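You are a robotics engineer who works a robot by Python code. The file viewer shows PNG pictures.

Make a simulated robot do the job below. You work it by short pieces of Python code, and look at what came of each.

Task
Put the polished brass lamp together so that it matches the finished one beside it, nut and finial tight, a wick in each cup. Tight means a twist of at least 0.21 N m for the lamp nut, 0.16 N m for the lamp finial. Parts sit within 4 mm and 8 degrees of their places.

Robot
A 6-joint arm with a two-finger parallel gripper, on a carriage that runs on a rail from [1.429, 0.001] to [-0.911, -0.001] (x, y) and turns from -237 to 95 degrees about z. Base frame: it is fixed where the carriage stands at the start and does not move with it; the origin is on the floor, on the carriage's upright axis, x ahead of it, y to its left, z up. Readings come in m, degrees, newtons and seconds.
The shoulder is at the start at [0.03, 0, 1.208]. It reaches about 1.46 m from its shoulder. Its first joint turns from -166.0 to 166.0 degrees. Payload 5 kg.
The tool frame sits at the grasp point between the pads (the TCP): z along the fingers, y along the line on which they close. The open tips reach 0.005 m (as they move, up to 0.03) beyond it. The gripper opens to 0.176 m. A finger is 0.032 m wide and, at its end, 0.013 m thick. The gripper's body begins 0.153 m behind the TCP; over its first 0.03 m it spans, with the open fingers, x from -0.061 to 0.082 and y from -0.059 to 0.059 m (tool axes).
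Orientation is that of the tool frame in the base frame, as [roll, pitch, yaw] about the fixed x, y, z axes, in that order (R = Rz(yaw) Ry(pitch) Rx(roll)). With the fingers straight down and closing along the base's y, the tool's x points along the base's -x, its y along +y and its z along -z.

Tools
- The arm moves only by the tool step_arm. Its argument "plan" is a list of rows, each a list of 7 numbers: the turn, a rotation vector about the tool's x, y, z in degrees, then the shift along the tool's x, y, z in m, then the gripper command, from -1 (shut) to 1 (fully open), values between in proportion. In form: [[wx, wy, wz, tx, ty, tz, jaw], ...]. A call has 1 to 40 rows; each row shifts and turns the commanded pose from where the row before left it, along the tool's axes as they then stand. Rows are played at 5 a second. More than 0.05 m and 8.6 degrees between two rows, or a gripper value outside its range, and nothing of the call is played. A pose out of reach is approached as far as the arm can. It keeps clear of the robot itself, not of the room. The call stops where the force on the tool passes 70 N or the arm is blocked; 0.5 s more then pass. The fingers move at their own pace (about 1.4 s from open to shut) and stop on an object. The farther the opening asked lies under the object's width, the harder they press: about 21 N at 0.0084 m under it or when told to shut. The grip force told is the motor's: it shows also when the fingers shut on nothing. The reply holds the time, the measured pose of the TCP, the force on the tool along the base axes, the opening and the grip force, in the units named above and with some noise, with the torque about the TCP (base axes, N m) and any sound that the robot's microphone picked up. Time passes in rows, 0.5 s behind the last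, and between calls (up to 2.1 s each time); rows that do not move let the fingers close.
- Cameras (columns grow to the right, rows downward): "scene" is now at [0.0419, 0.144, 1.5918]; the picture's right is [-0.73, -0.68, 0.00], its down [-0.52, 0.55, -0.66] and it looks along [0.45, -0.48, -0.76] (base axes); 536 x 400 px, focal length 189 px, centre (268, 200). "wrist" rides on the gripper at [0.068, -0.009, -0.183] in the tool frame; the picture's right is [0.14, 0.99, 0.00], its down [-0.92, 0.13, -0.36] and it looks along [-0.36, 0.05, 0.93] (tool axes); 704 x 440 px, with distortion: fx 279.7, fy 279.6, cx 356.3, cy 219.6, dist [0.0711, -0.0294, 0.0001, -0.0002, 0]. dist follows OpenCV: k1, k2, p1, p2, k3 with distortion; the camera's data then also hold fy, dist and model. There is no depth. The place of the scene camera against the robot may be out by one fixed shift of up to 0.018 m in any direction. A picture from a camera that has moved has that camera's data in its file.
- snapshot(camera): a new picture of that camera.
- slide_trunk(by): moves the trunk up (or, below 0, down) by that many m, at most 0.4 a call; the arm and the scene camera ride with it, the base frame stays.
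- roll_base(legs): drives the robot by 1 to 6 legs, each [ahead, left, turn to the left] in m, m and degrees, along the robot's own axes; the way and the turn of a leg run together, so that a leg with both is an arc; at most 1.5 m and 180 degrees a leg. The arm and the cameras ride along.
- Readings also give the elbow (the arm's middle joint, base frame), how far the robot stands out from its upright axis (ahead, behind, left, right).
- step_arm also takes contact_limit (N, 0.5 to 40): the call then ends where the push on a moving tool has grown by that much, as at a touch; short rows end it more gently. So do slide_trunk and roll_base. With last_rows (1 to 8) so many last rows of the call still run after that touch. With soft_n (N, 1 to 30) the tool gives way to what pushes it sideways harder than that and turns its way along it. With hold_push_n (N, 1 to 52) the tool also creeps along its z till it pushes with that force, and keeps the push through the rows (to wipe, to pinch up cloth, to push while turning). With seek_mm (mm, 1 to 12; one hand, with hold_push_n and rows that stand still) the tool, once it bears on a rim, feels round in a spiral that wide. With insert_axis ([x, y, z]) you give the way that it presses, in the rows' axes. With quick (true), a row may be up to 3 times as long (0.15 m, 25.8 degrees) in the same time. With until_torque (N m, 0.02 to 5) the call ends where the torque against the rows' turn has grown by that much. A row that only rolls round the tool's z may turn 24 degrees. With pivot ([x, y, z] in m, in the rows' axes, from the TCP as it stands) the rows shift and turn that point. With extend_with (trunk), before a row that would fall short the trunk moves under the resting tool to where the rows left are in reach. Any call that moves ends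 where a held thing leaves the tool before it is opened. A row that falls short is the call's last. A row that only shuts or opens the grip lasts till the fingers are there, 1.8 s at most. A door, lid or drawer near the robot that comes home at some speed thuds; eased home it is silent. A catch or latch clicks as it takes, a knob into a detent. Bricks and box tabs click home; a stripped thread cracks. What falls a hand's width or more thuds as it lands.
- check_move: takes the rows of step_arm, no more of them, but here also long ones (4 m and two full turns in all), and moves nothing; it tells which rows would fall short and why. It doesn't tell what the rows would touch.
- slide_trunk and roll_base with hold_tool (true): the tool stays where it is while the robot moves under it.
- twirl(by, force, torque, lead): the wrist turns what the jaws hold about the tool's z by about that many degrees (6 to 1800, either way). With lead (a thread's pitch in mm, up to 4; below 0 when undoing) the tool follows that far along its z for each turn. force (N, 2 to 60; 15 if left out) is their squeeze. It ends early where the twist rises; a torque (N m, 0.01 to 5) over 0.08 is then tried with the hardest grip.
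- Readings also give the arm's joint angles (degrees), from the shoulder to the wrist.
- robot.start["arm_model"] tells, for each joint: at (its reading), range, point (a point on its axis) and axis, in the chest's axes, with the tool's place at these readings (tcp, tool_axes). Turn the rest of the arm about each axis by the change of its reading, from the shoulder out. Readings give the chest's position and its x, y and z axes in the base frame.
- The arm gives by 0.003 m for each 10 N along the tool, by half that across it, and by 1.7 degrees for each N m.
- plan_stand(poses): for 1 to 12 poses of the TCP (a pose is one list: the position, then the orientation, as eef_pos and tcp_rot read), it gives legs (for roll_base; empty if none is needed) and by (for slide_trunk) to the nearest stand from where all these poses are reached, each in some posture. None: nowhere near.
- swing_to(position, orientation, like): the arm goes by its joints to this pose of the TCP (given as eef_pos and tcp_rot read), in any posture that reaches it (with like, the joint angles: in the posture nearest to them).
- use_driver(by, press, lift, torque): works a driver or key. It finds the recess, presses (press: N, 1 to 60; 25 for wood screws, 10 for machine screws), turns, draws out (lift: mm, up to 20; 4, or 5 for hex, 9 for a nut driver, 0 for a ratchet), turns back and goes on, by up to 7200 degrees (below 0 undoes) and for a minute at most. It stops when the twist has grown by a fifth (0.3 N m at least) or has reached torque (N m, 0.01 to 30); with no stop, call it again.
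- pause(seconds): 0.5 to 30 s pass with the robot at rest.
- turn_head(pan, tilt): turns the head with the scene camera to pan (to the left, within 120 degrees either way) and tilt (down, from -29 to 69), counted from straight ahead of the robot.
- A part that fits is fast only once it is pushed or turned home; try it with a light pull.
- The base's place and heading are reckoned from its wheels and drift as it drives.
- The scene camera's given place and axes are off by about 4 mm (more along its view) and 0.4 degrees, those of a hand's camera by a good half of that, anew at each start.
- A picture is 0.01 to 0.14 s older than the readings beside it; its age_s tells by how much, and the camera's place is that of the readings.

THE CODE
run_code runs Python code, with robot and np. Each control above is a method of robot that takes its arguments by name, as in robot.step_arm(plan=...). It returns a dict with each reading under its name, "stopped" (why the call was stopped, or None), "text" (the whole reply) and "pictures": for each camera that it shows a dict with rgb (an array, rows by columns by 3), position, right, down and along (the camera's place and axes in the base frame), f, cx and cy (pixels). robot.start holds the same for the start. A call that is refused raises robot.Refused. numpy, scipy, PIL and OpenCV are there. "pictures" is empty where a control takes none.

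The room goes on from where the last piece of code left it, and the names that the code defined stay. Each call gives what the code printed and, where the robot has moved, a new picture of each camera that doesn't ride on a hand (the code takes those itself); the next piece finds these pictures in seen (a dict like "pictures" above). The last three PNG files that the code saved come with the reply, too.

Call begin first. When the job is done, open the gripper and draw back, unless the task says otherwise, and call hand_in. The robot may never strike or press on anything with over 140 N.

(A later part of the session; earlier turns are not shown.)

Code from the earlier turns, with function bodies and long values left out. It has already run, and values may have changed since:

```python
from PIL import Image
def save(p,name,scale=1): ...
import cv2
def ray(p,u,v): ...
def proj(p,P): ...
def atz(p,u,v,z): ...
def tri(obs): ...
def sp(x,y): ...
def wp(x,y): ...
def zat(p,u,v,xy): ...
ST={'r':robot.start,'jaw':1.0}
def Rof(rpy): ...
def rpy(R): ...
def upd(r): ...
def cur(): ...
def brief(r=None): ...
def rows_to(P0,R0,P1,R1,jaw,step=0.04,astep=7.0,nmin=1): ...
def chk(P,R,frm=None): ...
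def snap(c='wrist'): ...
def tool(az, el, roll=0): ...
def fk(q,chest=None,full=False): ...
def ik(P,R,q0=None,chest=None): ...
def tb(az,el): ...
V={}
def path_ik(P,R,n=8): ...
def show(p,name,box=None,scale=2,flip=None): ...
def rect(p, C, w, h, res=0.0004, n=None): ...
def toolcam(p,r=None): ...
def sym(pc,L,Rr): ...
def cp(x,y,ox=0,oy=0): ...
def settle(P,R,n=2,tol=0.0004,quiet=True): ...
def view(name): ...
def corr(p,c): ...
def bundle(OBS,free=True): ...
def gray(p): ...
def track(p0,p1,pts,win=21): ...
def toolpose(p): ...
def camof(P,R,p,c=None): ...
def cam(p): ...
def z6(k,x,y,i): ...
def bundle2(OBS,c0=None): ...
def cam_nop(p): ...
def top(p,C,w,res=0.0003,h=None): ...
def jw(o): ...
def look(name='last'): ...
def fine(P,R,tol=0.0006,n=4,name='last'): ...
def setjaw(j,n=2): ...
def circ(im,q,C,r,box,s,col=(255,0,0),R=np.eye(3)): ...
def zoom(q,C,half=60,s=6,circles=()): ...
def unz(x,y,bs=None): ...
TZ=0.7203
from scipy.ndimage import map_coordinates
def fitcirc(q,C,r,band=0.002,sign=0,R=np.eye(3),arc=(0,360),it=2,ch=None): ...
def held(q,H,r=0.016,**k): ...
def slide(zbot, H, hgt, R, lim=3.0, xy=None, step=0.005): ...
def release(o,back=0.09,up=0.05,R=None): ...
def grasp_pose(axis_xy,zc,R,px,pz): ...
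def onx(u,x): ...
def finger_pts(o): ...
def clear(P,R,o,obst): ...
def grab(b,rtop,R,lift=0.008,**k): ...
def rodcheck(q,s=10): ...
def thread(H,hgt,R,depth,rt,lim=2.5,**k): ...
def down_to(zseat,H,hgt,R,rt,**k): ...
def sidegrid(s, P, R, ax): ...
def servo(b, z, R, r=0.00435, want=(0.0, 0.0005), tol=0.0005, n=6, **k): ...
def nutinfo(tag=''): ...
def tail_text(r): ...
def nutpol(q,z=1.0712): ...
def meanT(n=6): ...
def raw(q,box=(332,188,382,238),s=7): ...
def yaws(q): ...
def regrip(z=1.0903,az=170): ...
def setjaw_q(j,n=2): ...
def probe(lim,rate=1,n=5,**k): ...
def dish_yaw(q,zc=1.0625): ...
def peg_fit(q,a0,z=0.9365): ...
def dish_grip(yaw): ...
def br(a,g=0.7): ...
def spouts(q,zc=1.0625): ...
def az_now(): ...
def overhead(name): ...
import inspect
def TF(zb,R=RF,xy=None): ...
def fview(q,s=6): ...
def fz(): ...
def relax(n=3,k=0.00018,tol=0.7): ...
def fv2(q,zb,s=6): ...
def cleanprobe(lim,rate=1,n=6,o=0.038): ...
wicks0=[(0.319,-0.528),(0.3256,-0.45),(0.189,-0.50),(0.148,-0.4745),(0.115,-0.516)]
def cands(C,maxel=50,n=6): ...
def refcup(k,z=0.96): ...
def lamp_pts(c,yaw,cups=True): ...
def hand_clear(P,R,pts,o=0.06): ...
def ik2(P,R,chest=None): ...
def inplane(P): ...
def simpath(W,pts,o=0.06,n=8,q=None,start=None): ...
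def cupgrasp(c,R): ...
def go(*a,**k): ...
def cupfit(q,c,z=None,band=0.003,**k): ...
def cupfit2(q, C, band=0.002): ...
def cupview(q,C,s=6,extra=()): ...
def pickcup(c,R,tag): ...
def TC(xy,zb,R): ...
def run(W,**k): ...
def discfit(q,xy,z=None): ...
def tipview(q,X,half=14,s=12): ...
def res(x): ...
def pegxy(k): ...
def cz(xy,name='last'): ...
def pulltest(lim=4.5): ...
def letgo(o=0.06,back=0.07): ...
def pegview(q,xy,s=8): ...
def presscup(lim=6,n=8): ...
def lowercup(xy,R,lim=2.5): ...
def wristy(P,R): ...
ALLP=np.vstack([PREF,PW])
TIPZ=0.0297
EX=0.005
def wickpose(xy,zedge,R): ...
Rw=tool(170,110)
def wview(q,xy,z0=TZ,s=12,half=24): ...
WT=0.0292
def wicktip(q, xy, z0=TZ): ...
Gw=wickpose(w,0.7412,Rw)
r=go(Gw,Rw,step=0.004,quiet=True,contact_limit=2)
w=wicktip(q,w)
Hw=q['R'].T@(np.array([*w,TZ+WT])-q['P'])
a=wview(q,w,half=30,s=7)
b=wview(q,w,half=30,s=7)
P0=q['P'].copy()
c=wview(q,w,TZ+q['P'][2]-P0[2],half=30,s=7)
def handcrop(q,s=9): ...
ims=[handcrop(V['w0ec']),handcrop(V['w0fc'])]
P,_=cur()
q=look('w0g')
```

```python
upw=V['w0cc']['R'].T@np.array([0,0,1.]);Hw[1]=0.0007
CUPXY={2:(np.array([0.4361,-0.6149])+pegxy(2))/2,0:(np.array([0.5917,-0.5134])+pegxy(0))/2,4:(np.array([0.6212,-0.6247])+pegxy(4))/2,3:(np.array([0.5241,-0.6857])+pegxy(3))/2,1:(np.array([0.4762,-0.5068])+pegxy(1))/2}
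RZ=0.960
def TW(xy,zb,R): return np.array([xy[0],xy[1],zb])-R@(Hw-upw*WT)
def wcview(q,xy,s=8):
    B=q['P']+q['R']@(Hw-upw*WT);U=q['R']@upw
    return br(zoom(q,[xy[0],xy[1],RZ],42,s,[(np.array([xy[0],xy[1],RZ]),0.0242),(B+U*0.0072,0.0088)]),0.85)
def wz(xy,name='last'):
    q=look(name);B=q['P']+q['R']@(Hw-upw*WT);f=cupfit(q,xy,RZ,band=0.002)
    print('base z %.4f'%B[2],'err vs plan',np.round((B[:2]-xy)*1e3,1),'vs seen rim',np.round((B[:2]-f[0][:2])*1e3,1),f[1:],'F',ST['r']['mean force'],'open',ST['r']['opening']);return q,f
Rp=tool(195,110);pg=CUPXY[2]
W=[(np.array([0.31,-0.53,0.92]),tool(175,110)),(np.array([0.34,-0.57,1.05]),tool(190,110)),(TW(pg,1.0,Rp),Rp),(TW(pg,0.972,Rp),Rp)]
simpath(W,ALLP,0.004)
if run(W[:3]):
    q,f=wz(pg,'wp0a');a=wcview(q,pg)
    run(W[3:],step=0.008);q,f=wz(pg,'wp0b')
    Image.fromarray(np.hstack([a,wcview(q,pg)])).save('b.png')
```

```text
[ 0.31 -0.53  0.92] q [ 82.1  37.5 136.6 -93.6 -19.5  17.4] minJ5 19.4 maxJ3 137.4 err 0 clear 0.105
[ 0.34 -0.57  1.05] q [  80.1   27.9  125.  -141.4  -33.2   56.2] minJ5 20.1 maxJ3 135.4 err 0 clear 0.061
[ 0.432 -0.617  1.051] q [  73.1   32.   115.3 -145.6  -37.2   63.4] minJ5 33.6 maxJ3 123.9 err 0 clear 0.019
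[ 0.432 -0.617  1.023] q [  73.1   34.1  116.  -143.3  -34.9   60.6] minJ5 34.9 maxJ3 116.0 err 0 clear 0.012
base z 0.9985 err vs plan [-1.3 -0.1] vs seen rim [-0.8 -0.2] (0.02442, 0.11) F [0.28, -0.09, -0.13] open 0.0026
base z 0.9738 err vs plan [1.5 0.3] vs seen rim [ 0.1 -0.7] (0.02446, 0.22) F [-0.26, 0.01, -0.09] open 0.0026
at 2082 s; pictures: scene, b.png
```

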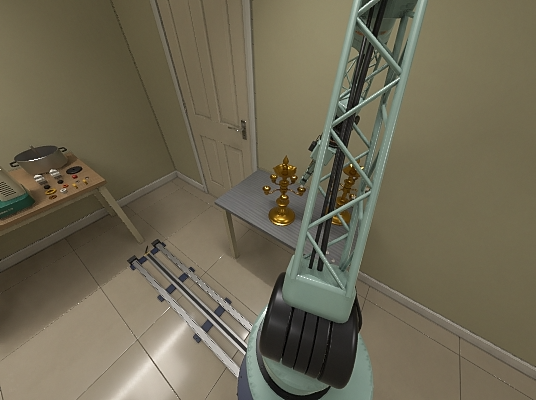

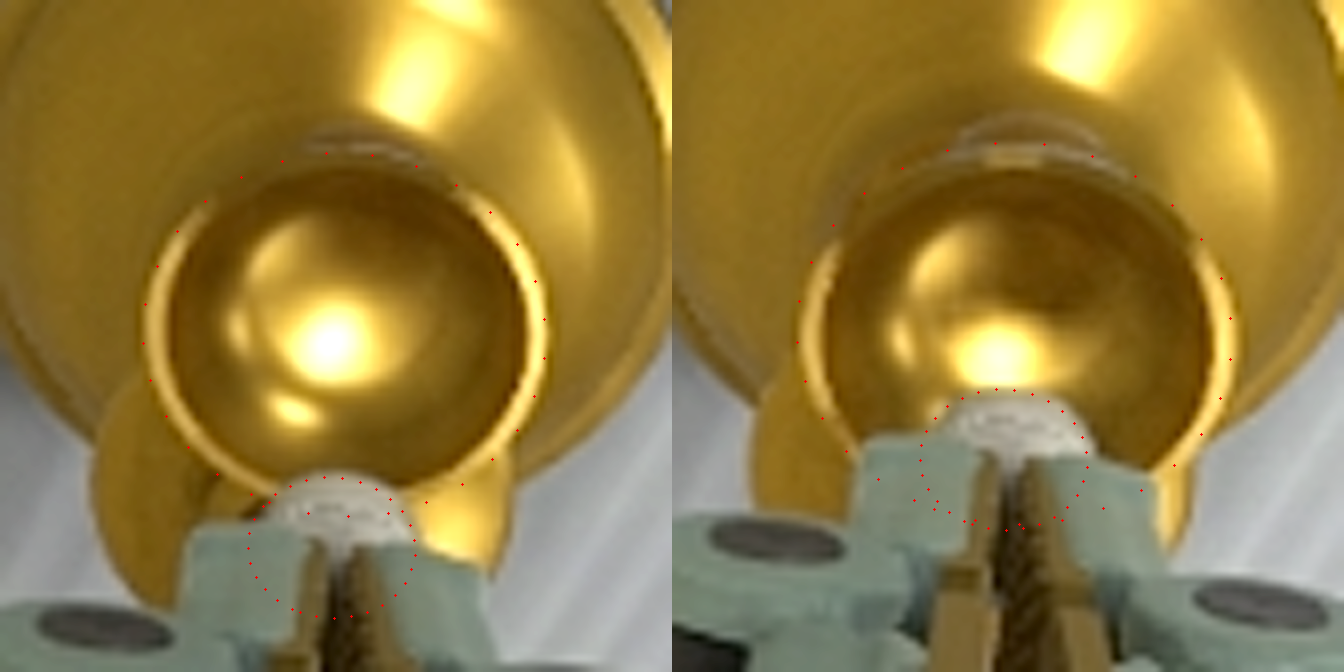

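```python
Hw[1]=0.0016
go(TW(pg,0.954,Rp),Rp,step=0.005,quiet=True,contact_limit=2)
fine(TW(pg,0.9525,Rp),Rp,tol=0.0005,n=6)
q,f=wz(pg,'wp0c')
Image.fromarray(np.hstack([handcrop(V['w0gc']),handcrop(q)])).save('a.png')
Image.fromarray(wcview(q,pg)).save('b.png')
```

```text
fine err mm [-0.3 -1.4 -0.4] deg 0.32 tries 6
base z 0.9521 err vs plan [-0.4 -1.4] vs seen rim [-1.2 -1.3] (0.02434, 0.25) F [0.53, -0.29, 0.05] open 0.0026
at 2090 s; pictures: scene, a.png, b.png
```

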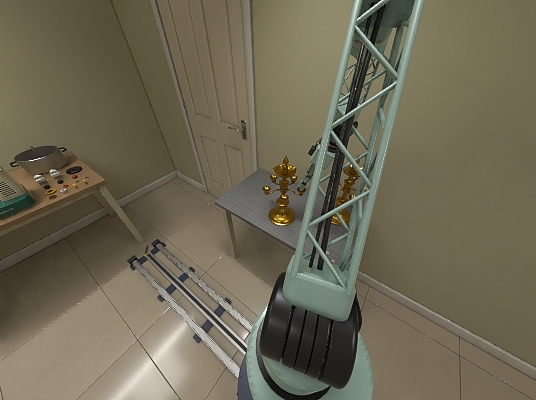

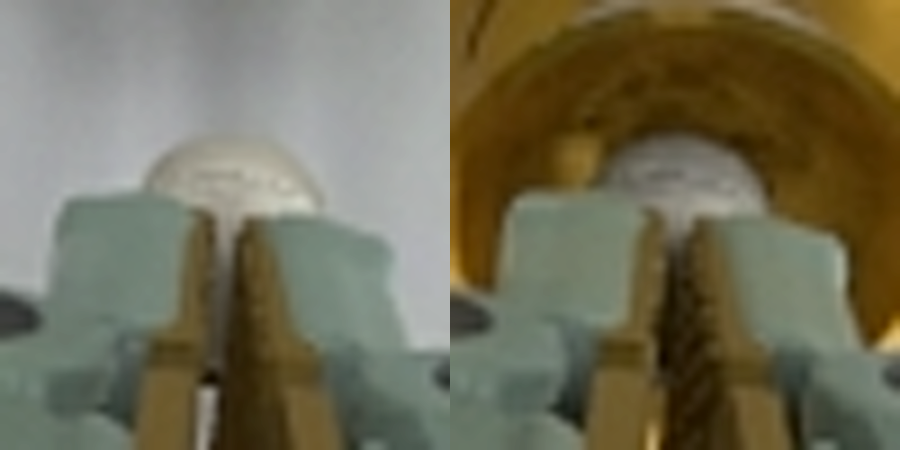

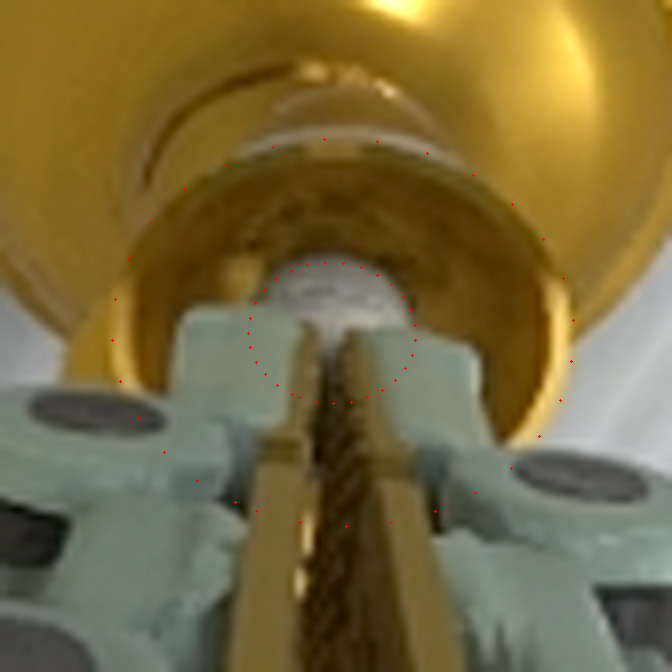

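```python
fine(TW(pg,0.952,Rp),Rp,tol=0.0006,n=4)
r=go(TW(pg,0.944,Rp),Rp,step=0.0006,quiet=True,contact_limit=1.5);print(r['stopped'],r['contact_force'])
q,f=wz(pg,'wp0d')
Image.fromarray(np.hstack([handcrop(V['wp0cc']),handcrop(q)])).save('a.png')
Image.fromarray(wcview(q,pg)).save('b.png')
```

```text
fine err mm [ 0.5 -0.3 -0.4] deg 0.23 tries 3
stopped in row 11: the force on the tool changed by as much as was asked; the commanded pose now lies on the row's line, as far along as the tool got [1.4, 0.0, 0.7]
base z 0.9475 err vs plan [-0.2 -0.4] vs seen rim [-1.1 -0.2] (0.02429, 0.32) F [0.05, 0.31, 0.32] open 0.0026
at 2097 s; pictures: scene, a.png, b.png
```

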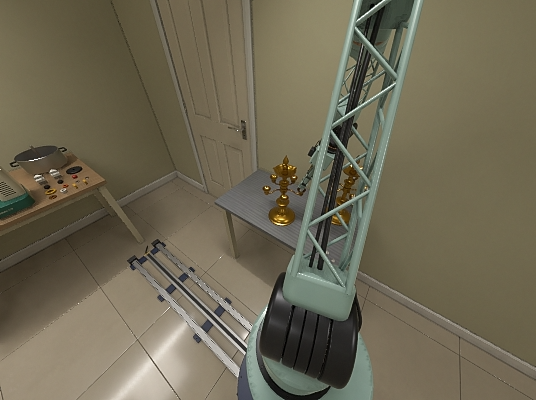

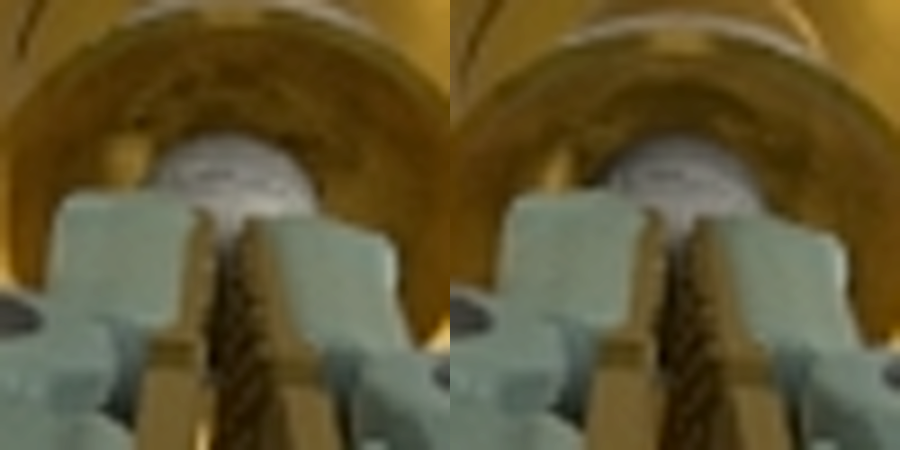

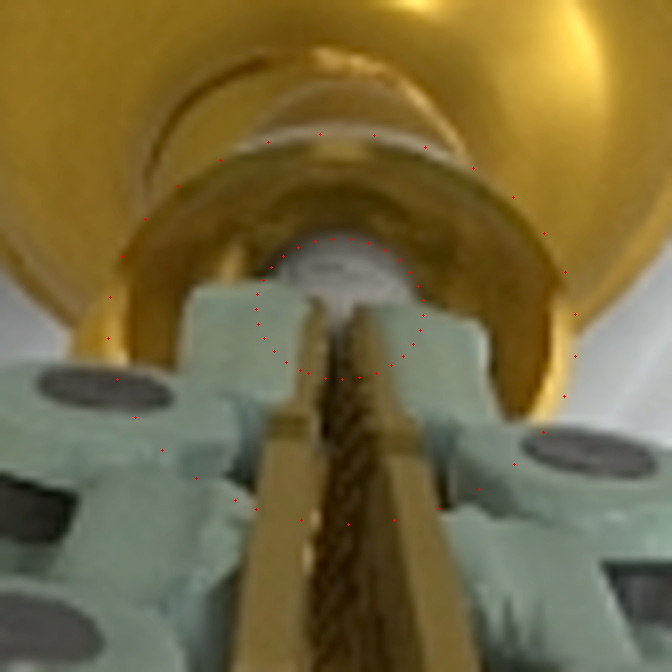

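```python
def wseat(q,xy,s=9,half=32):
    c=lambda z:np.array([xy[0],xy[1],0.9478+z])
    return br(zoom(q,c(0.012),half,s,[(np.array([xy[0],xy[1],RZ]),0.0242),(c(0.0072),0.0088),(c(WT),0.0014)]),0.85)
def wrelease(xy,tag):
    setjaw_q(jw(0.008),2);setjaw_q(jw(0.02),2);q=look(tag+'r');a=wseat(q,xy)
    P,R=cur();r=go(P-R[:,2]*0.02,R,step=0.005,contact_limit=3,quiet=True)
    if r['stopped']: print('STOP',r['stopped'])
    else: go(P-R[:,2]*0.04,R,step=0.01,quiet=True,jaw=jw(0.05),tail=2)
    q=look(tag+'s');f=cupfit(q,xy,RZ,band=0.002);print('rim',f)
    Image.fromarray(np.hstack([a,wseat(q,f[0][:2])])).save('b.png')
wrelease(pg,'wp0')
```

```text
rim (array([ 0.4356, -0.6153,  0.96  ]), 0.0244, 0.1)
at 2102 s; pictures: scene, b.png
```

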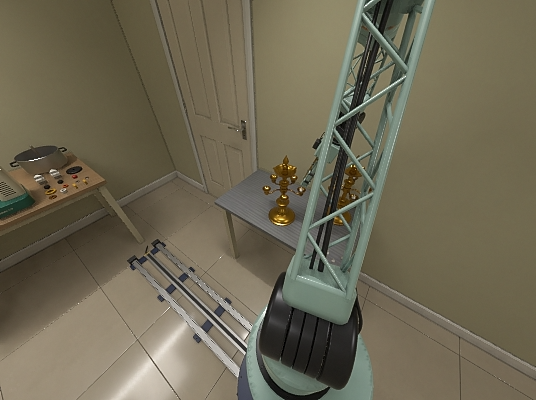

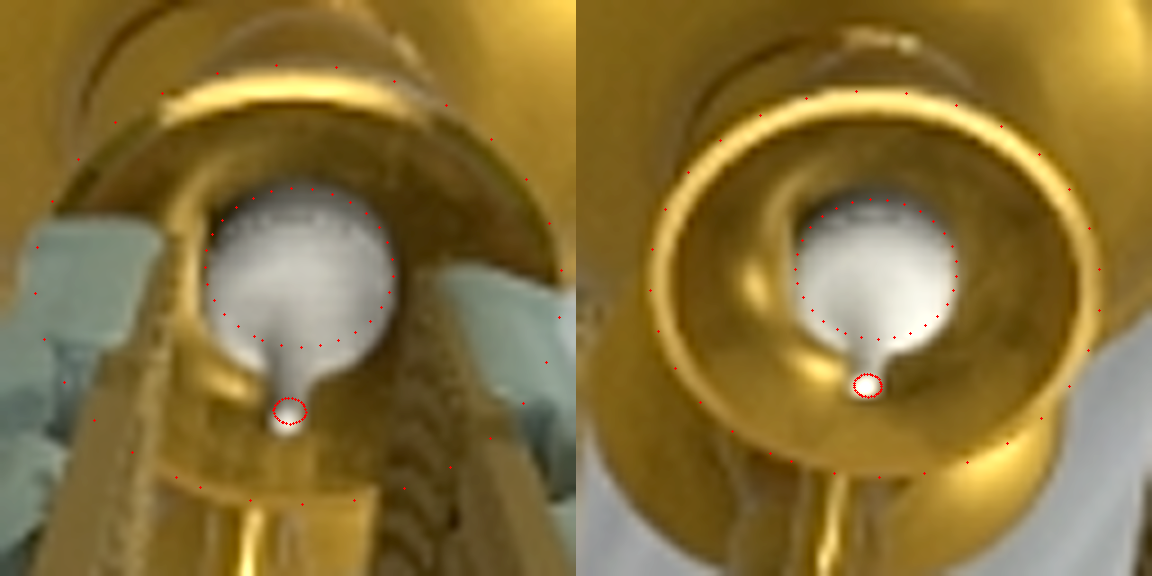

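```python
def wickpose(xy,zedge,R): return np.array([xy[0],xy[1],zedge])-R@np.array([EX,0.001,TIPZ])
def wapproach(w,R,tag):
    # start: 4-5 cm back along the fingers
    upd(robot.pause(seconds=0.5));qa=look(tag+'a');w=wicktip(qa,w);w=wicktip(qa,w);a=wview(qa,w,s=8)
    G=wickpose(w,0.7412,R)
    go(G-R[:,2]*0.02,R,step=0.008,quiet=True,tail=1,jaw=jw(0.03));qb=look(tag+'b');w2=wicktip(qb,w);b=wview(qb,w2,s=8)
    print('wick',w,w2)
    if np.linalg.norm(w2-w)>0.003: print('disagree');Image.fromarray(np.hstack([a,b])).save('b.png');return None
    w=(w+w2)/2;G=wickpose(w,0.7412,R)
    r=go(G,R,step=0.004,quiet=True,contact_limit=2.5)
    if r['stopped'] or r['short']: print('halt',r['stopped'])
    for i in range(6):
        q=look(tag+'c');wi=wicktip(q,w);Ht=q['R'].T@(np.array([*wi,TZ+WT])-q['P']);dz=q['P'][2]-G[2];print('H',np.round(Ht*1e3,1),'dz',round(dz*1e3,1))
        if abs(Ht[1]-0.001)<0.0005 and abs(dz)<0.001 and abs(Ht[0]-0.0022)<0.002: break
        w=0.6*w+0.4*wi;G=wickpose(w,0.7412,R)
        if i<5: go(G,R,quiet=True)
    Image.fromarray(np.hstack([a,b,wview(q,wi,s=8)])).save('b.png')
    return wi,Ht,q['R'].T@np.array([0,0,1.])
def wgrab(R,tag):
    setjaw_q(jw(0.009),2);setjaw_q(jw(0.0008),3);q=look(tag+'e');a=handcrop(q)
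    go(q['P']+[0,0,0.012],R,step=0.003,quiet=True);P,_=cur();go(P+[0,0,0.03],R,step=0.008,quiet=True);q=look(tag+'g')
    print('opening',ST['r']['opening'],ST['r']['grip_force'])
    Image.fromarray(np.hstack([a,handcrop(q)])).save('a.png')
Rw=tool(185,110);Gw=wickpose(wicks0[1],0.7412,Rw)
W=[(np.array([0.35,-0.58,1.06]),tool(190,110)),(np.array([0.31,-0.50,0.92]),Rw),(Gw-Rw[:,2]*0.05,Rw)]
simpath(W,ALLP,0.05)
if run(W): out=wapproach(wicks0[1],Rw,'w1')
```

```text
[ 0.35 -0.58  1.06] q [  79.3   27.7  123.3 -142.9  -34.6   58.8] minJ5 34.6 maxJ3 123.3 err 0 clear 0.036
[ 0.31 -0.5   0.92] q [  82.    37.3  137.8 -100.3  -20.3   14.2] minJ5 20.3 maxJ3 137.8 err 0 clear 0.050
[ 0.303 -0.453  0.818] q [ 82.   49.  142.9 -58.2 -23.7 -30.9] minJ5 20.0 maxJ3 142.9 err 0 clear 0.110
wick [ 0.3247 -0.4496] [ 0.325  -0.4482]
H [ 2.   1.1 21.5] dz -0.5
at 2112 s; pictures: scene, b.png
```

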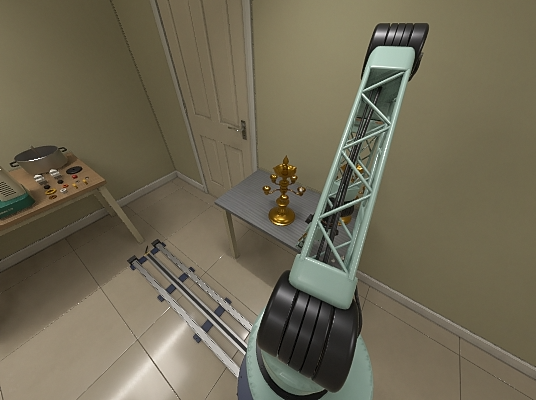

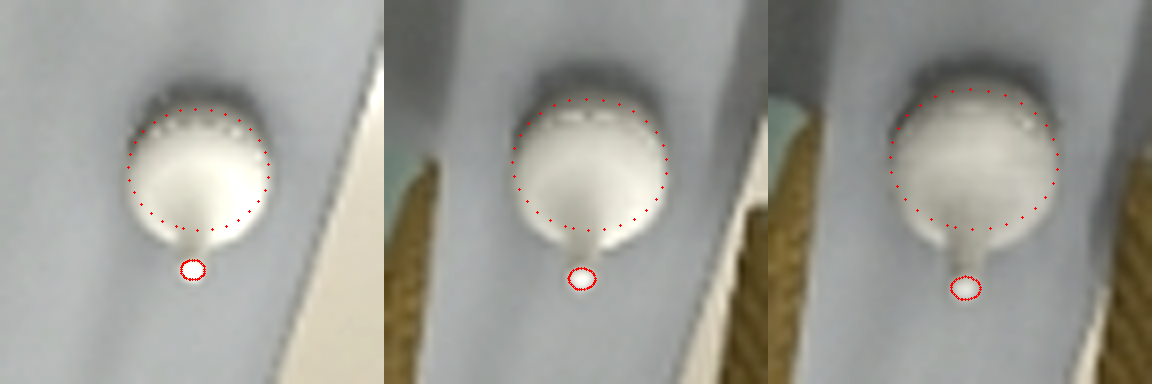

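```python
w,Hw,upw=out;Hw=Hw.copy()
wgrab(Rw,'w1')
Rp=tool(150,110);pg=CUPXY[1]
W=[(np.array([0.33,-0.48,0.92]),tool(180,110)),(np.array([0.36,-0.48,1.05]),tool(175,110)),(np.array([0.45,-0.485,1.05]),tool(158,110)),(TW(pg,0.985,Rp),Rp),(TW(pg,0.948,Rp),Rp)]
simpath(W,ALLP,0.004)
```

```text
opening 0.0026 14.7
[ 0.33 -0.48  0.92] q [ 79.2  36.8 141.  -85.1 -19.7   6.2] minJ5 19.7 maxJ3 142.6 err 0 clear 0.111
[ 0.36 -0.48  1.05] q [  75.5   22.2  138.6 -121.9  -22.3   54.7] minJ5 19.5 maxJ3 141.0 err 0 clear 0.080
[ 0.45  -0.485  1.05 ] q [  63.6   22.6  137.6 -108.7  -13.9   69.4] minJ5 13.9 maxJ3 138.6 err 0 clear 0.036
[ 0.471 -0.505  1.035] q [ 61.   25.  136.  -99.5 -10.3  70.2] minJ5 10.3 maxJ3 137.4 err 0 clear 0.017
[ 0.471 -0.505  0.998] q [ 61.   28.8 137.  -73.2 -10.6  43.4] minJ5 10.2 maxJ3 137.0 err 0 clear 0.000
at 2118 s; pictures: scene, a.png
```

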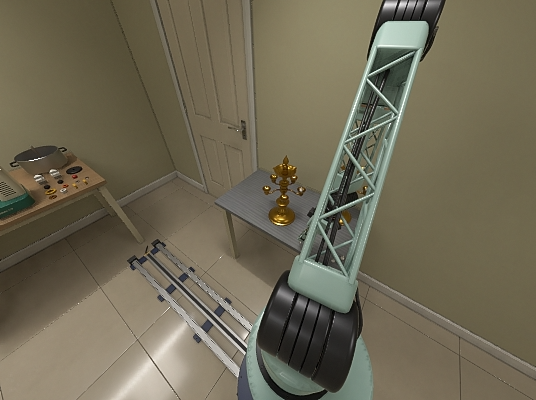

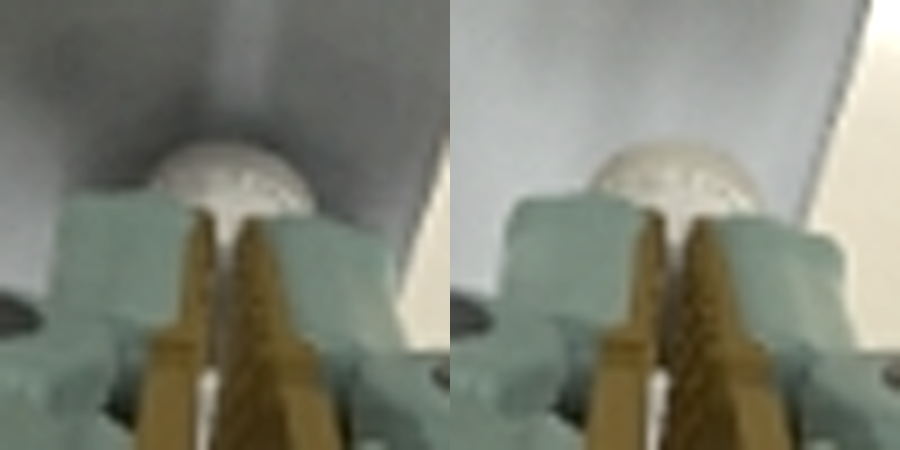

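```python
def wplace(xy,R,tag):
    q,f=wz(xy,tag+'a');a=wcview(q,xy,5)
    r=go(TW(xy,0.954,R),R,step=0.005,quiet=True,contact_limit=2.5)
    for t in range(4):
        fine(TW(xy,0.9515,R),R,tol=0.0006,n=5)
        r=go(TW(xy,0.945,R),R,step=0.0006,quiet=True,contact_limit=1.5)
        q,f=wz(xy,tag+'d');B=q['P']+q['R']@(Hw-upw*WT)
        ok=np.linalg.norm(B[:2]-xy)<0.0012 and B[2]<0.949
        if ok: break
    Image.fromarray(np.hstack([a,wcview(q,xy,5),cv2.resize(handcrop(q),(420,420))])).save('a.png')
    return ok
Hw[1]=0.0012
if run(W[:4],step=0.015,astep=3):
    ok=wplace(pg,Rp,'wp1');print(ok)
    if ok: wrelease(pg,'wp1')
```

```text
base z 0.9859 err vs plan [ 0.6 -1.8] vs seen rim [-0.4 -1.3] (0.02376, 0.12) F [-0.13, 0.14, -0.3] open 0.0026
fine err mm [ 1.3  0.3 -0.1] deg 0.45 tries 5
base z 0.9480 err vs plan [ 1.3 -0.9] vs seen rim [ 0.6 -1. ] (0.02368, 0.17) F [0.15, -0.09, -0.04] open 0.0026
fine err mm [ 0.8 -0.7  0.6] deg 0.43 tries 5
base z 0.9482 err vs plan [0.1 0.6] vs seen rim [-0.7  0.4] (0.02373, 0.21) F [0.15, -0.01, -0.08] open 0.0026
True
rim (array([ 0.477 , -0.5068,  0.96  ]), 0.02412, 0.1)
at 2149 s; pictures: scene, a.png, b.png
```

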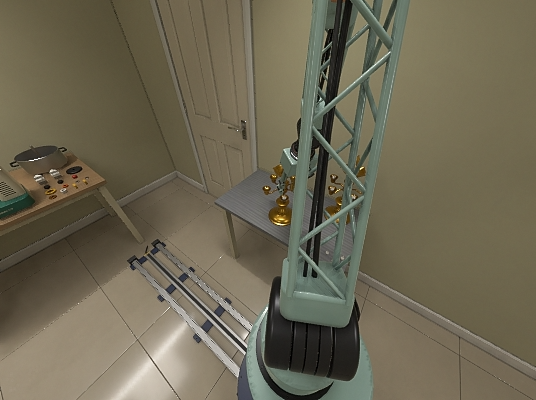

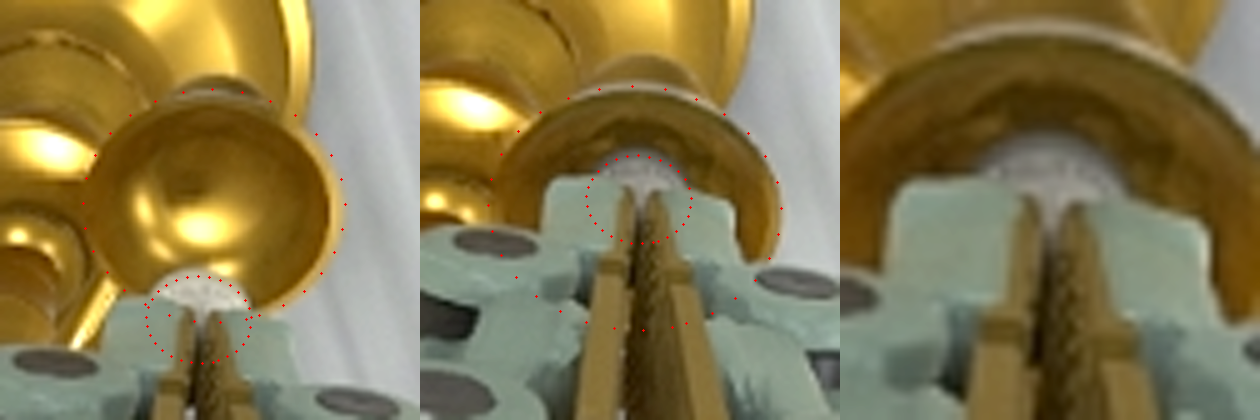

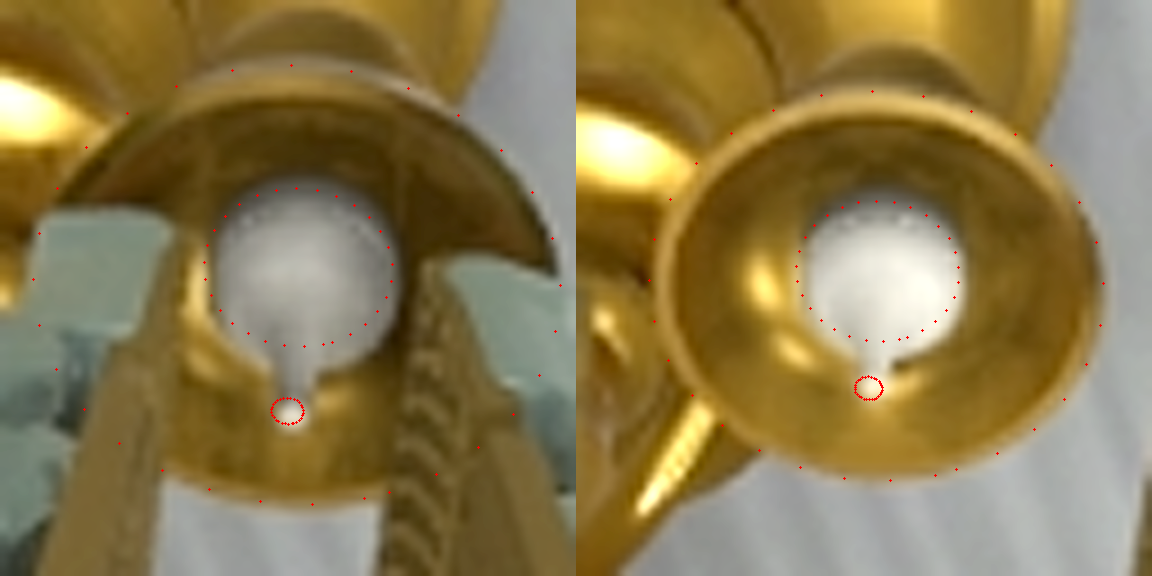

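```python
Rw=tool(172,110);Gw=wickpose(wicks0[2],0.7412,Rw)
W=[(np.array([0.42,-0.48,1.05]),tool(165,110)),(np.array([0.33,-0.50,1.04]),tool(178,110)),(np.array([0.21,-0.51,0.91]),tool(175,110)),(Gw-Rw[:,2]*0.05,Rw)]
simpath(W,ALLP,0.05)
if run(W): out=wapproach(wicks0[2],Rw,'w2')
```

```text
[ 0.42 -0.48  1.05] q [  67.6   22.3  138.4 -112.9  -17.2   62.9] minJ5 11.1 maxJ3 138.4 err 0 clear 0.031
[ 0.33 -0.5   1.04] q [  79.6   24.1  136.7 -125.5  -24.2   51.3] minJ5 18.1 maxJ3 138.3 err 0 clear 0.060
[ 0.21 -0.51  0.91] q [ 93.2  38.2 139.6 -94.4 -20.1   6.6] minJ5 20.1 maxJ3 139.6 err 0 clear 0.097
[ 0.167 -0.498  0.818] q [ 98.4  48.8 140.5 -66.3 -21.9 -25.8] minJ5 20.0 maxJ3 140.6 err 0 clear 0.132
wick [ 0.1875 -0.5   ] [ 0.1881 -0.5003]
H [ 1.3  1.3 22.5] dz 0.2
at 2160 s; pictures: scene, b.png
```

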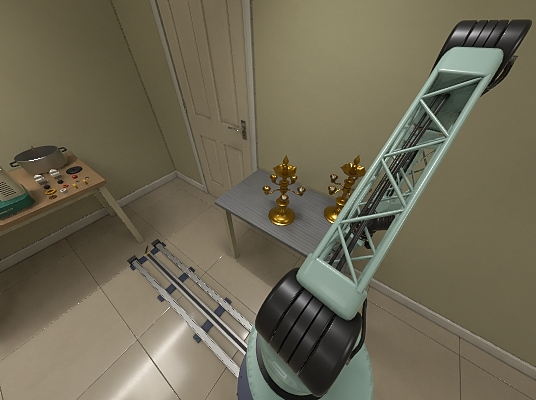

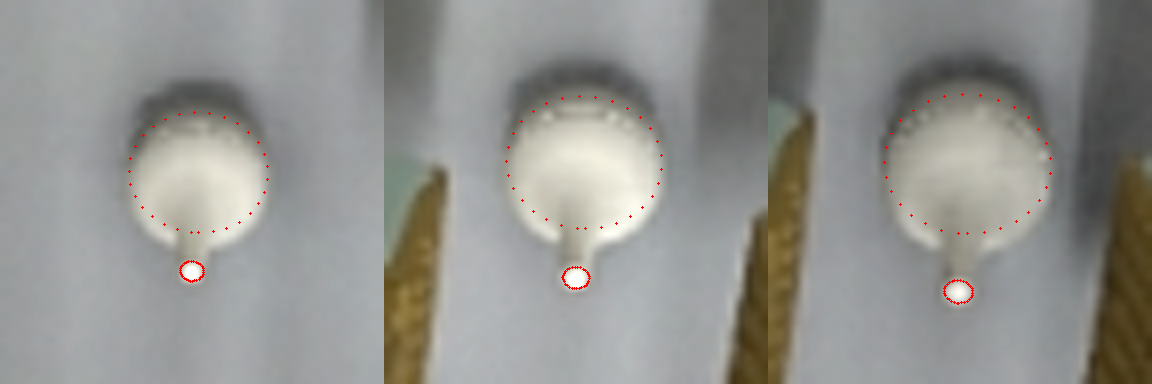

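```python
w,Hw,upw=out;Hw=Hw.copy()
wgrab(Rw,'w2')
Rp=tool(240,110);pg=CUPXY[3]
W=[(np.array([0.22,-0.52,0.92]),tool(175,110)),(np.array([0.32,-0.57,1.06]),tool(185,110)),(np.array([0.33,-0.58,1.25]),tool(200,110)),(np.array([0.49,-0.705,1.25]),tool(225,110)),(np.array([0.497,-0.715,1.12]),tool(232,110)),(np.array([0.513,-0.71,1.055]),tool(238,110)),(TW(pg,0.980,Rp),Rp)]
simpath(W,ALLP,0.004)
```

```text
opening 0.0027 14.5
[ 0.22 -0.52  0.92] q [ 92.1  37.2 138.4 -99.1 -20.2  12.8] minJ5 20.0 maxJ3 140.3 err 0 clear 0.123
[ 0.32 -0.57  1.06] q [  82.    26.4  126.3 -140.6  -32.5   58.5] minJ5 20.9 maxJ3 137.2 err 0 clear 0.097
[ 0.33 -0.58  1.25] q [  81.    16.5  111.6 -156.7  -58.1   65.5] minJ5 35.5 maxJ3 124.8 err 0 clear 0.111
[ 0.49  -0.705  1.25 ] q [  70.1   33.    82.9 -161.2  -73.7   58.1] minJ5 59.5 maxJ3 108.6 err 0 clear 0.115
[ 0.497 -0.715  1.12 ] q [  69.4   40.2   86.2 -161.3  -65.6   49. ] minJ5 65.6 maxJ3 86.2 err 0 clear 0.045
[ 0.513 -0.71   1.055] q [  67.9   44.2   86.8 -161.8  -62.3   43.7] minJ5 62.3 maxJ3 86.8 err 0 clear 0.023
[ 0.523 -0.693  1.031] q [  66.7   44.9   88.9 -161.5  -59.8   42. ] minJ5 59.8 maxJ3 88.9 err 0 clear 0.019
at 2166 s; pictures: scene, a.png
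```

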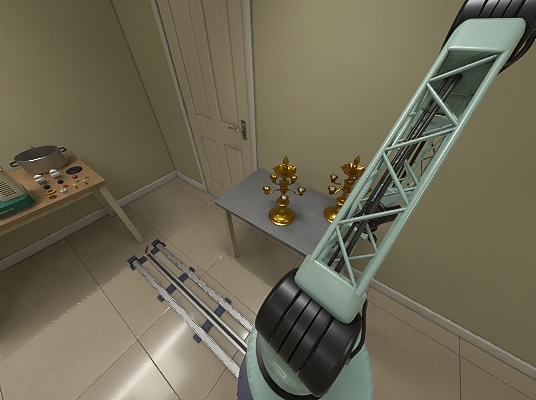

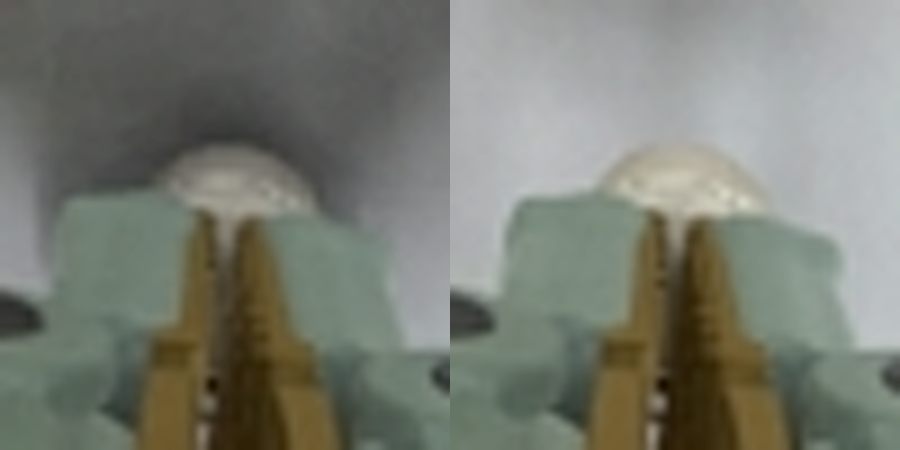

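```python
Hw[1]=0.0016
if run(W[:5],step=0.018,astep=3) and run(W[5:],step=0.01,astep=3):
    ok=wplace(pg,Rp,'wp2');print(ok)
    if ok: wrelease(pg,'wp2')
```

```text
base z 0.9783 err vs plan [ 2. -1.] vs seen rim [ 0.5 -1.4] (0.0245, 0.2) F [0.41, 0.02, -0.2] open 0.0027
fine err mm [-0.  -0.1  0.7] deg 0.35 tries 5
base z 0.9470 err vs plan [ 0.6 -0.3] vs seen rim [ 0.2 -0.6] (0.02426, 0.27) F [-0.44, -0.06, 0.17] open 0.0027
True
rim (array([ 0.5268, -0.6862,  0.96  ]), 0.02451, 0.1)
at 2197 s; pictures: scene, a.png, b.png
```

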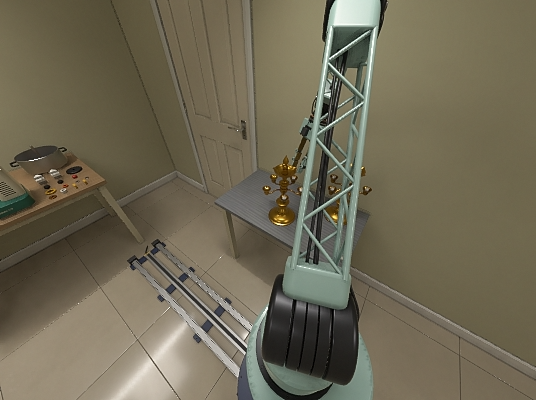

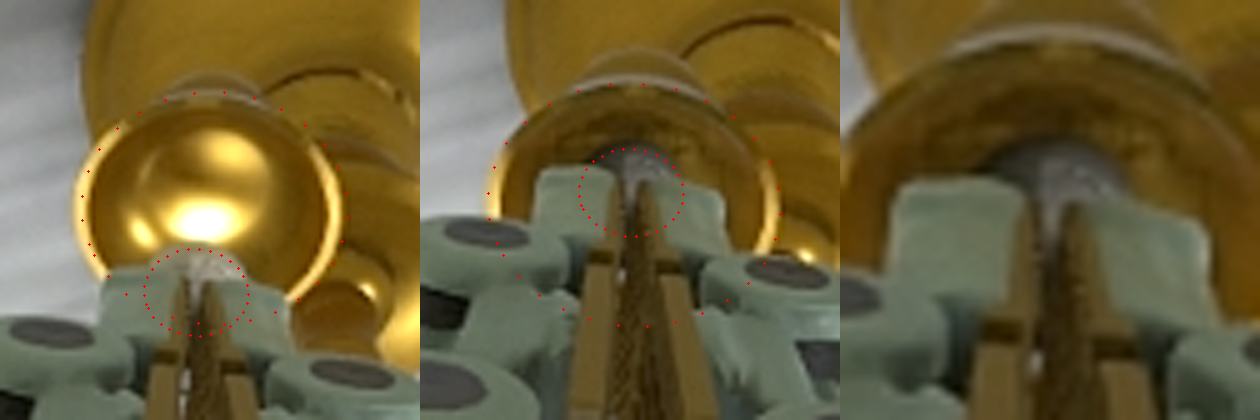

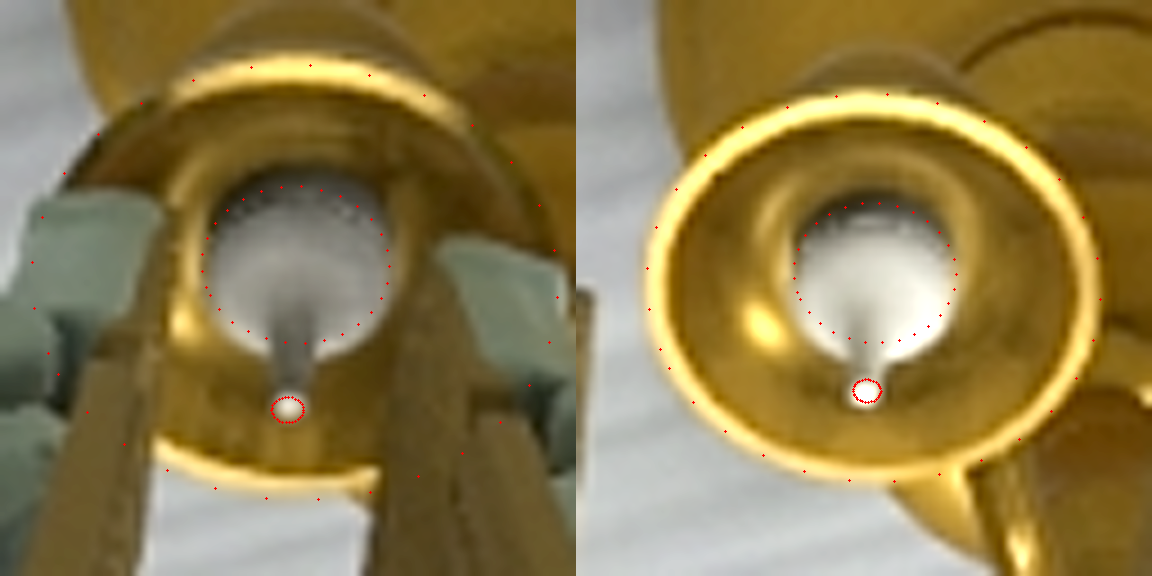

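```python
Rw=tool(176,110);Gw=wickpose(wicks0[3],0.7412,Rw)
W=[(np.array([0.497,-0.718,1.12]),tool(234,110)),(np.array([0.49,-0.705,1.25]),tool(225,110)),(np.array([0.33,-0.58,1.25]),tool(200,110)),(np.array([0.30,-0.55,1.06]),tool(185,110)),(np.array([0.17,-0.49,0.91]),tool(178,110)),(Gw-Rw[:,2]*0.05,Rw)]
simpath(W,ALLP,0.05)
if run(W): out=wapproach(wicks0[3],Rw,'w3')
```

```text
[ 0.497 -0.718  1.12 ] q [  69.3   40.6   85.2 -161.9  -66.6   47.6] minJ5 61.9 maxJ3 87.0 err 0 clear 0.021
[ 0.49  -0.705  1.25 ] q [  70.1   33.1   82.9 -161.2  -73.7   58.1] minJ5 67.4 maxJ3 85.1 err 0 clear 0.059
[ 0.33 -0.58  1.25] q [  81.    16.6  111.6 -156.7  -58.1   65.5] minJ5 58.1 maxJ3 111.6 err 0 clear 0.115
[ 0.3  -0.55  1.06] q [  83.7   25.2  129.  -139.6  -31.9   55.5] minJ5 31.9 maxJ3 129.0 err 0 clear 0.111
[ 0.17 -0.49  0.91] q [ 98.1  38.  140.8 -99.2 -20.2   3.4] minJ5 20.2 maxJ3 140.8 err 0 clear 0.112
[ 0.125 -0.474  0.818] q [103.7  48.9 141.5 -71.6 -20.8 -29.8] minJ5 19.8 maxJ3 141.6 err 0 clear 0.155
wick [ 0.1451 -0.4736] [ 0.1453 -0.4734]
H [ 1.8  1.1 23.2] dz 1.1
H [ 1.9  1.8 21.8] dz -0.1
H [ 1.4 -0.5 22. ] dz -0.1
H [ 2.1  1.6 21.6] dz -0.3
H [ 2.9  0.2 21.8] dz 0.1
H [ 1.8  1.1 23.1] dz 1.0
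at 2219 s; pictures: scene, b.png
```

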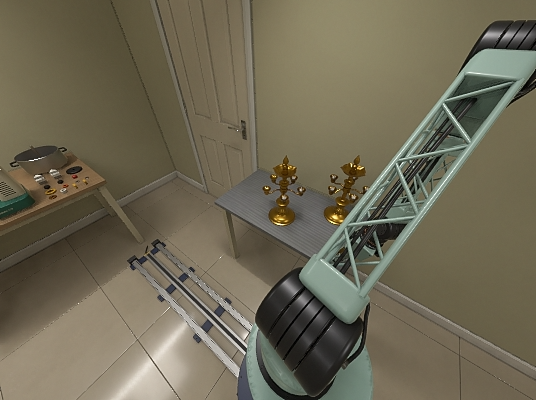

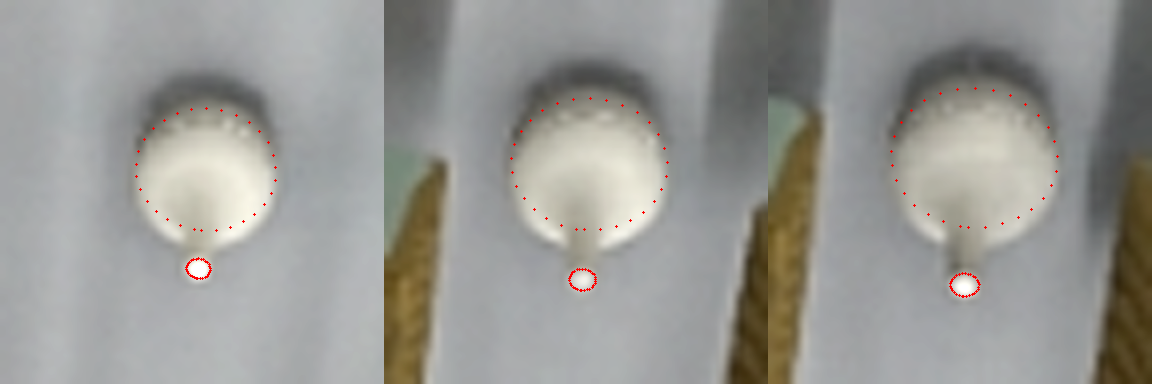

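```python
w,Hw,upw=out;Hw=Hw.copy()
wgrab(Rw,'w3')
Rp=tool(51,110);pg=CUPXY[0]
W=[(np.array([0.22,-0.58,0.84]),tool(150,110)),(np.array([0.25,-0.60,0.85]),tool(95,110)),(np.array([0.29,-0.57,0.91]),tool(55,110)),(np.array([0.34,-0.48,1.07]),tool(51,110)),(np.array([0.52,-0.41,1.07]),Rp),(np.array([0.61,-0.46,1.07]),Rp),(TW(pg,0.982,Rp),Rp)]
simpath(W,ALLP,0.004)
```

```text
opening 0.0024 14.8
[ 0.22 -0.58  0.84] q [ 90.4  46.2 136.5 -54.2 -21.5  -6.6] minJ5 21.5 maxJ3 141.1 err 0 clear 0.075
[ 0.25 -0.6   0.85] q [ 76.7  45.  139.5   6.9 -24.5   1.6] minJ5 22.5 maxJ3 140.2 err 0 clear 0.077
[ 0.29 -0.57  0.91] q [ 64.2  38.7 136.1  75.  -18.  -15. ] minJ5 18.0 maxJ3 139.6 err 0 clear 0.067
[ 0.34 -0.48  1.07] q [ 53.7  20.2 137.8 129.4 -25.3 -57.9] minJ5 17.9 maxJ3 138.1 err 0 clear 0.069
[ 0.52 -0.41  1.07] q [ 34.5  24.5 128.2 143.1 -34.6 -53.5] minJ5 26.4 maxJ3 137.0 err 0 clear 0.064
[ 0.61 -0.46  1.07] q [ 33.7  30.3 115.4 148.5 -40.7 -59.4] minJ5 35.3 maxJ3 126.6 err 0 clear 0.055
[ 0.595 -0.508  1.034] q [ 37.7  33.8 114.5 145.7 -37.3 -60.1] minJ5 37.3 maxJ3 115.3 err 0 clear 0.023
at 2224 s; pictures: scene, a.png
```

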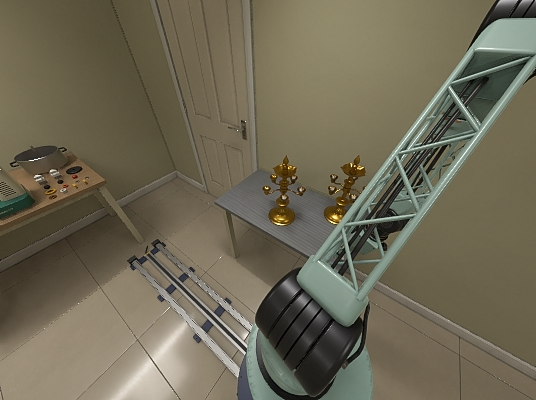

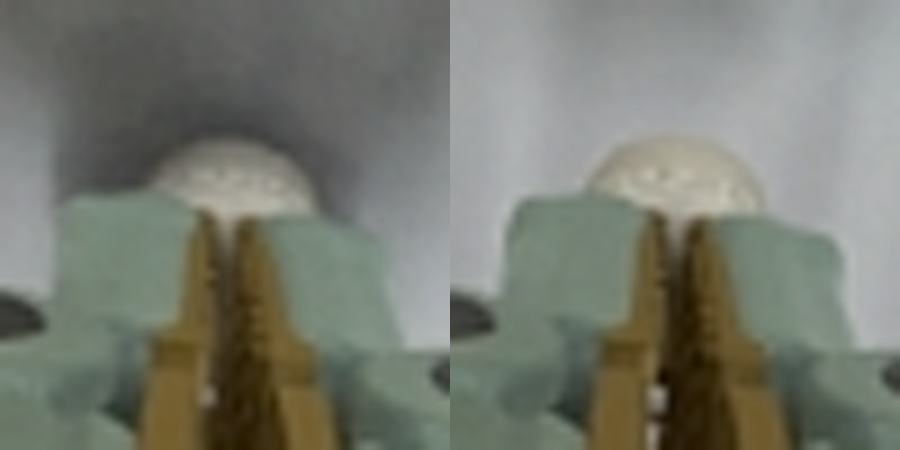

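```python
Hw[1]=0.0010
W[3]=(np.array([0.36,-0.46,1.07]),tool(51,110));W[4]=(np.array([0.52,-0.435,1.07]),Rp)
simpath(W,ALLP,0.004)
if run(W[:6],step=0.018,astep=3) and run(W[6:],step=0.01,astep=3):
    ok=wplace(pg,Rp,'wp3');print(ok)
    if ok: wrelease(pg,'wp3')
```

```text
[ 0.22 -0.58  0.84] q [ 90.4  46.2 136.5 -54.2 -21.5  -6.6] minJ5 21.5 maxJ3 141.1 err 0 clear 0.075
[ 0.25 -0.6   0.85] q [ 76.7  45.  139.5   6.9 -24.5   1.6] minJ5 22.5 maxJ3 140.2 err 0 clear 0.077
[ 0.29 -0.57  0.91] q [ 64.2  38.7 136.1  75.  -18.  -15. ] minJ5 18.0 maxJ3 139.6 err 0 clear 0.067
[ 0.36 -0.46  1.07] q [ 50.4  20.  138.2 130.5 -26.1 -55.6] minJ5 17.9 maxJ3 138.6 err 0 clear 0.069
[ 0.52  -0.435  1.07 ] q [ 36.5  25.3 126.4 143.3 -34.8 -55.9] minJ5 27.2 maxJ3 136.9 err 0 clear 0.047
[ 0.61 -0.46  1.07] q [ 33.7  30.3 115.4 148.5 -40.7 -59.4] minJ5 35.5 maxJ3 125.1 err 0 clear 0.044
[ 0.595 -0.508  1.034] q [ 37.7  33.8 114.5 145.7 -37.3 -60.1] minJ5 37.3 maxJ3 115.3 err 0 clear 0.023
base z 0.9824 err vs plan [-0.5  1.6] vs seen rim [0.6 3. ] (0.02462, 0.35) F [0.08, 0.37, 0.07] open 0.0024
fine err mm [ 1.4  0.8 -0.1] deg 0.25 tries 5
base z 0.9489 err vs plan [-0.  0.] vs seen rim [ 0.3 -1.2] (0.02578, 0.51) F [0.25, 0.18, 0.12] open 0.0024
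True
rim (array([ 0.591 , -0.5134,  0.96  ]), 0.02421, 0.24)
at 2258 s; pictures: scene, a.png, b.png
```

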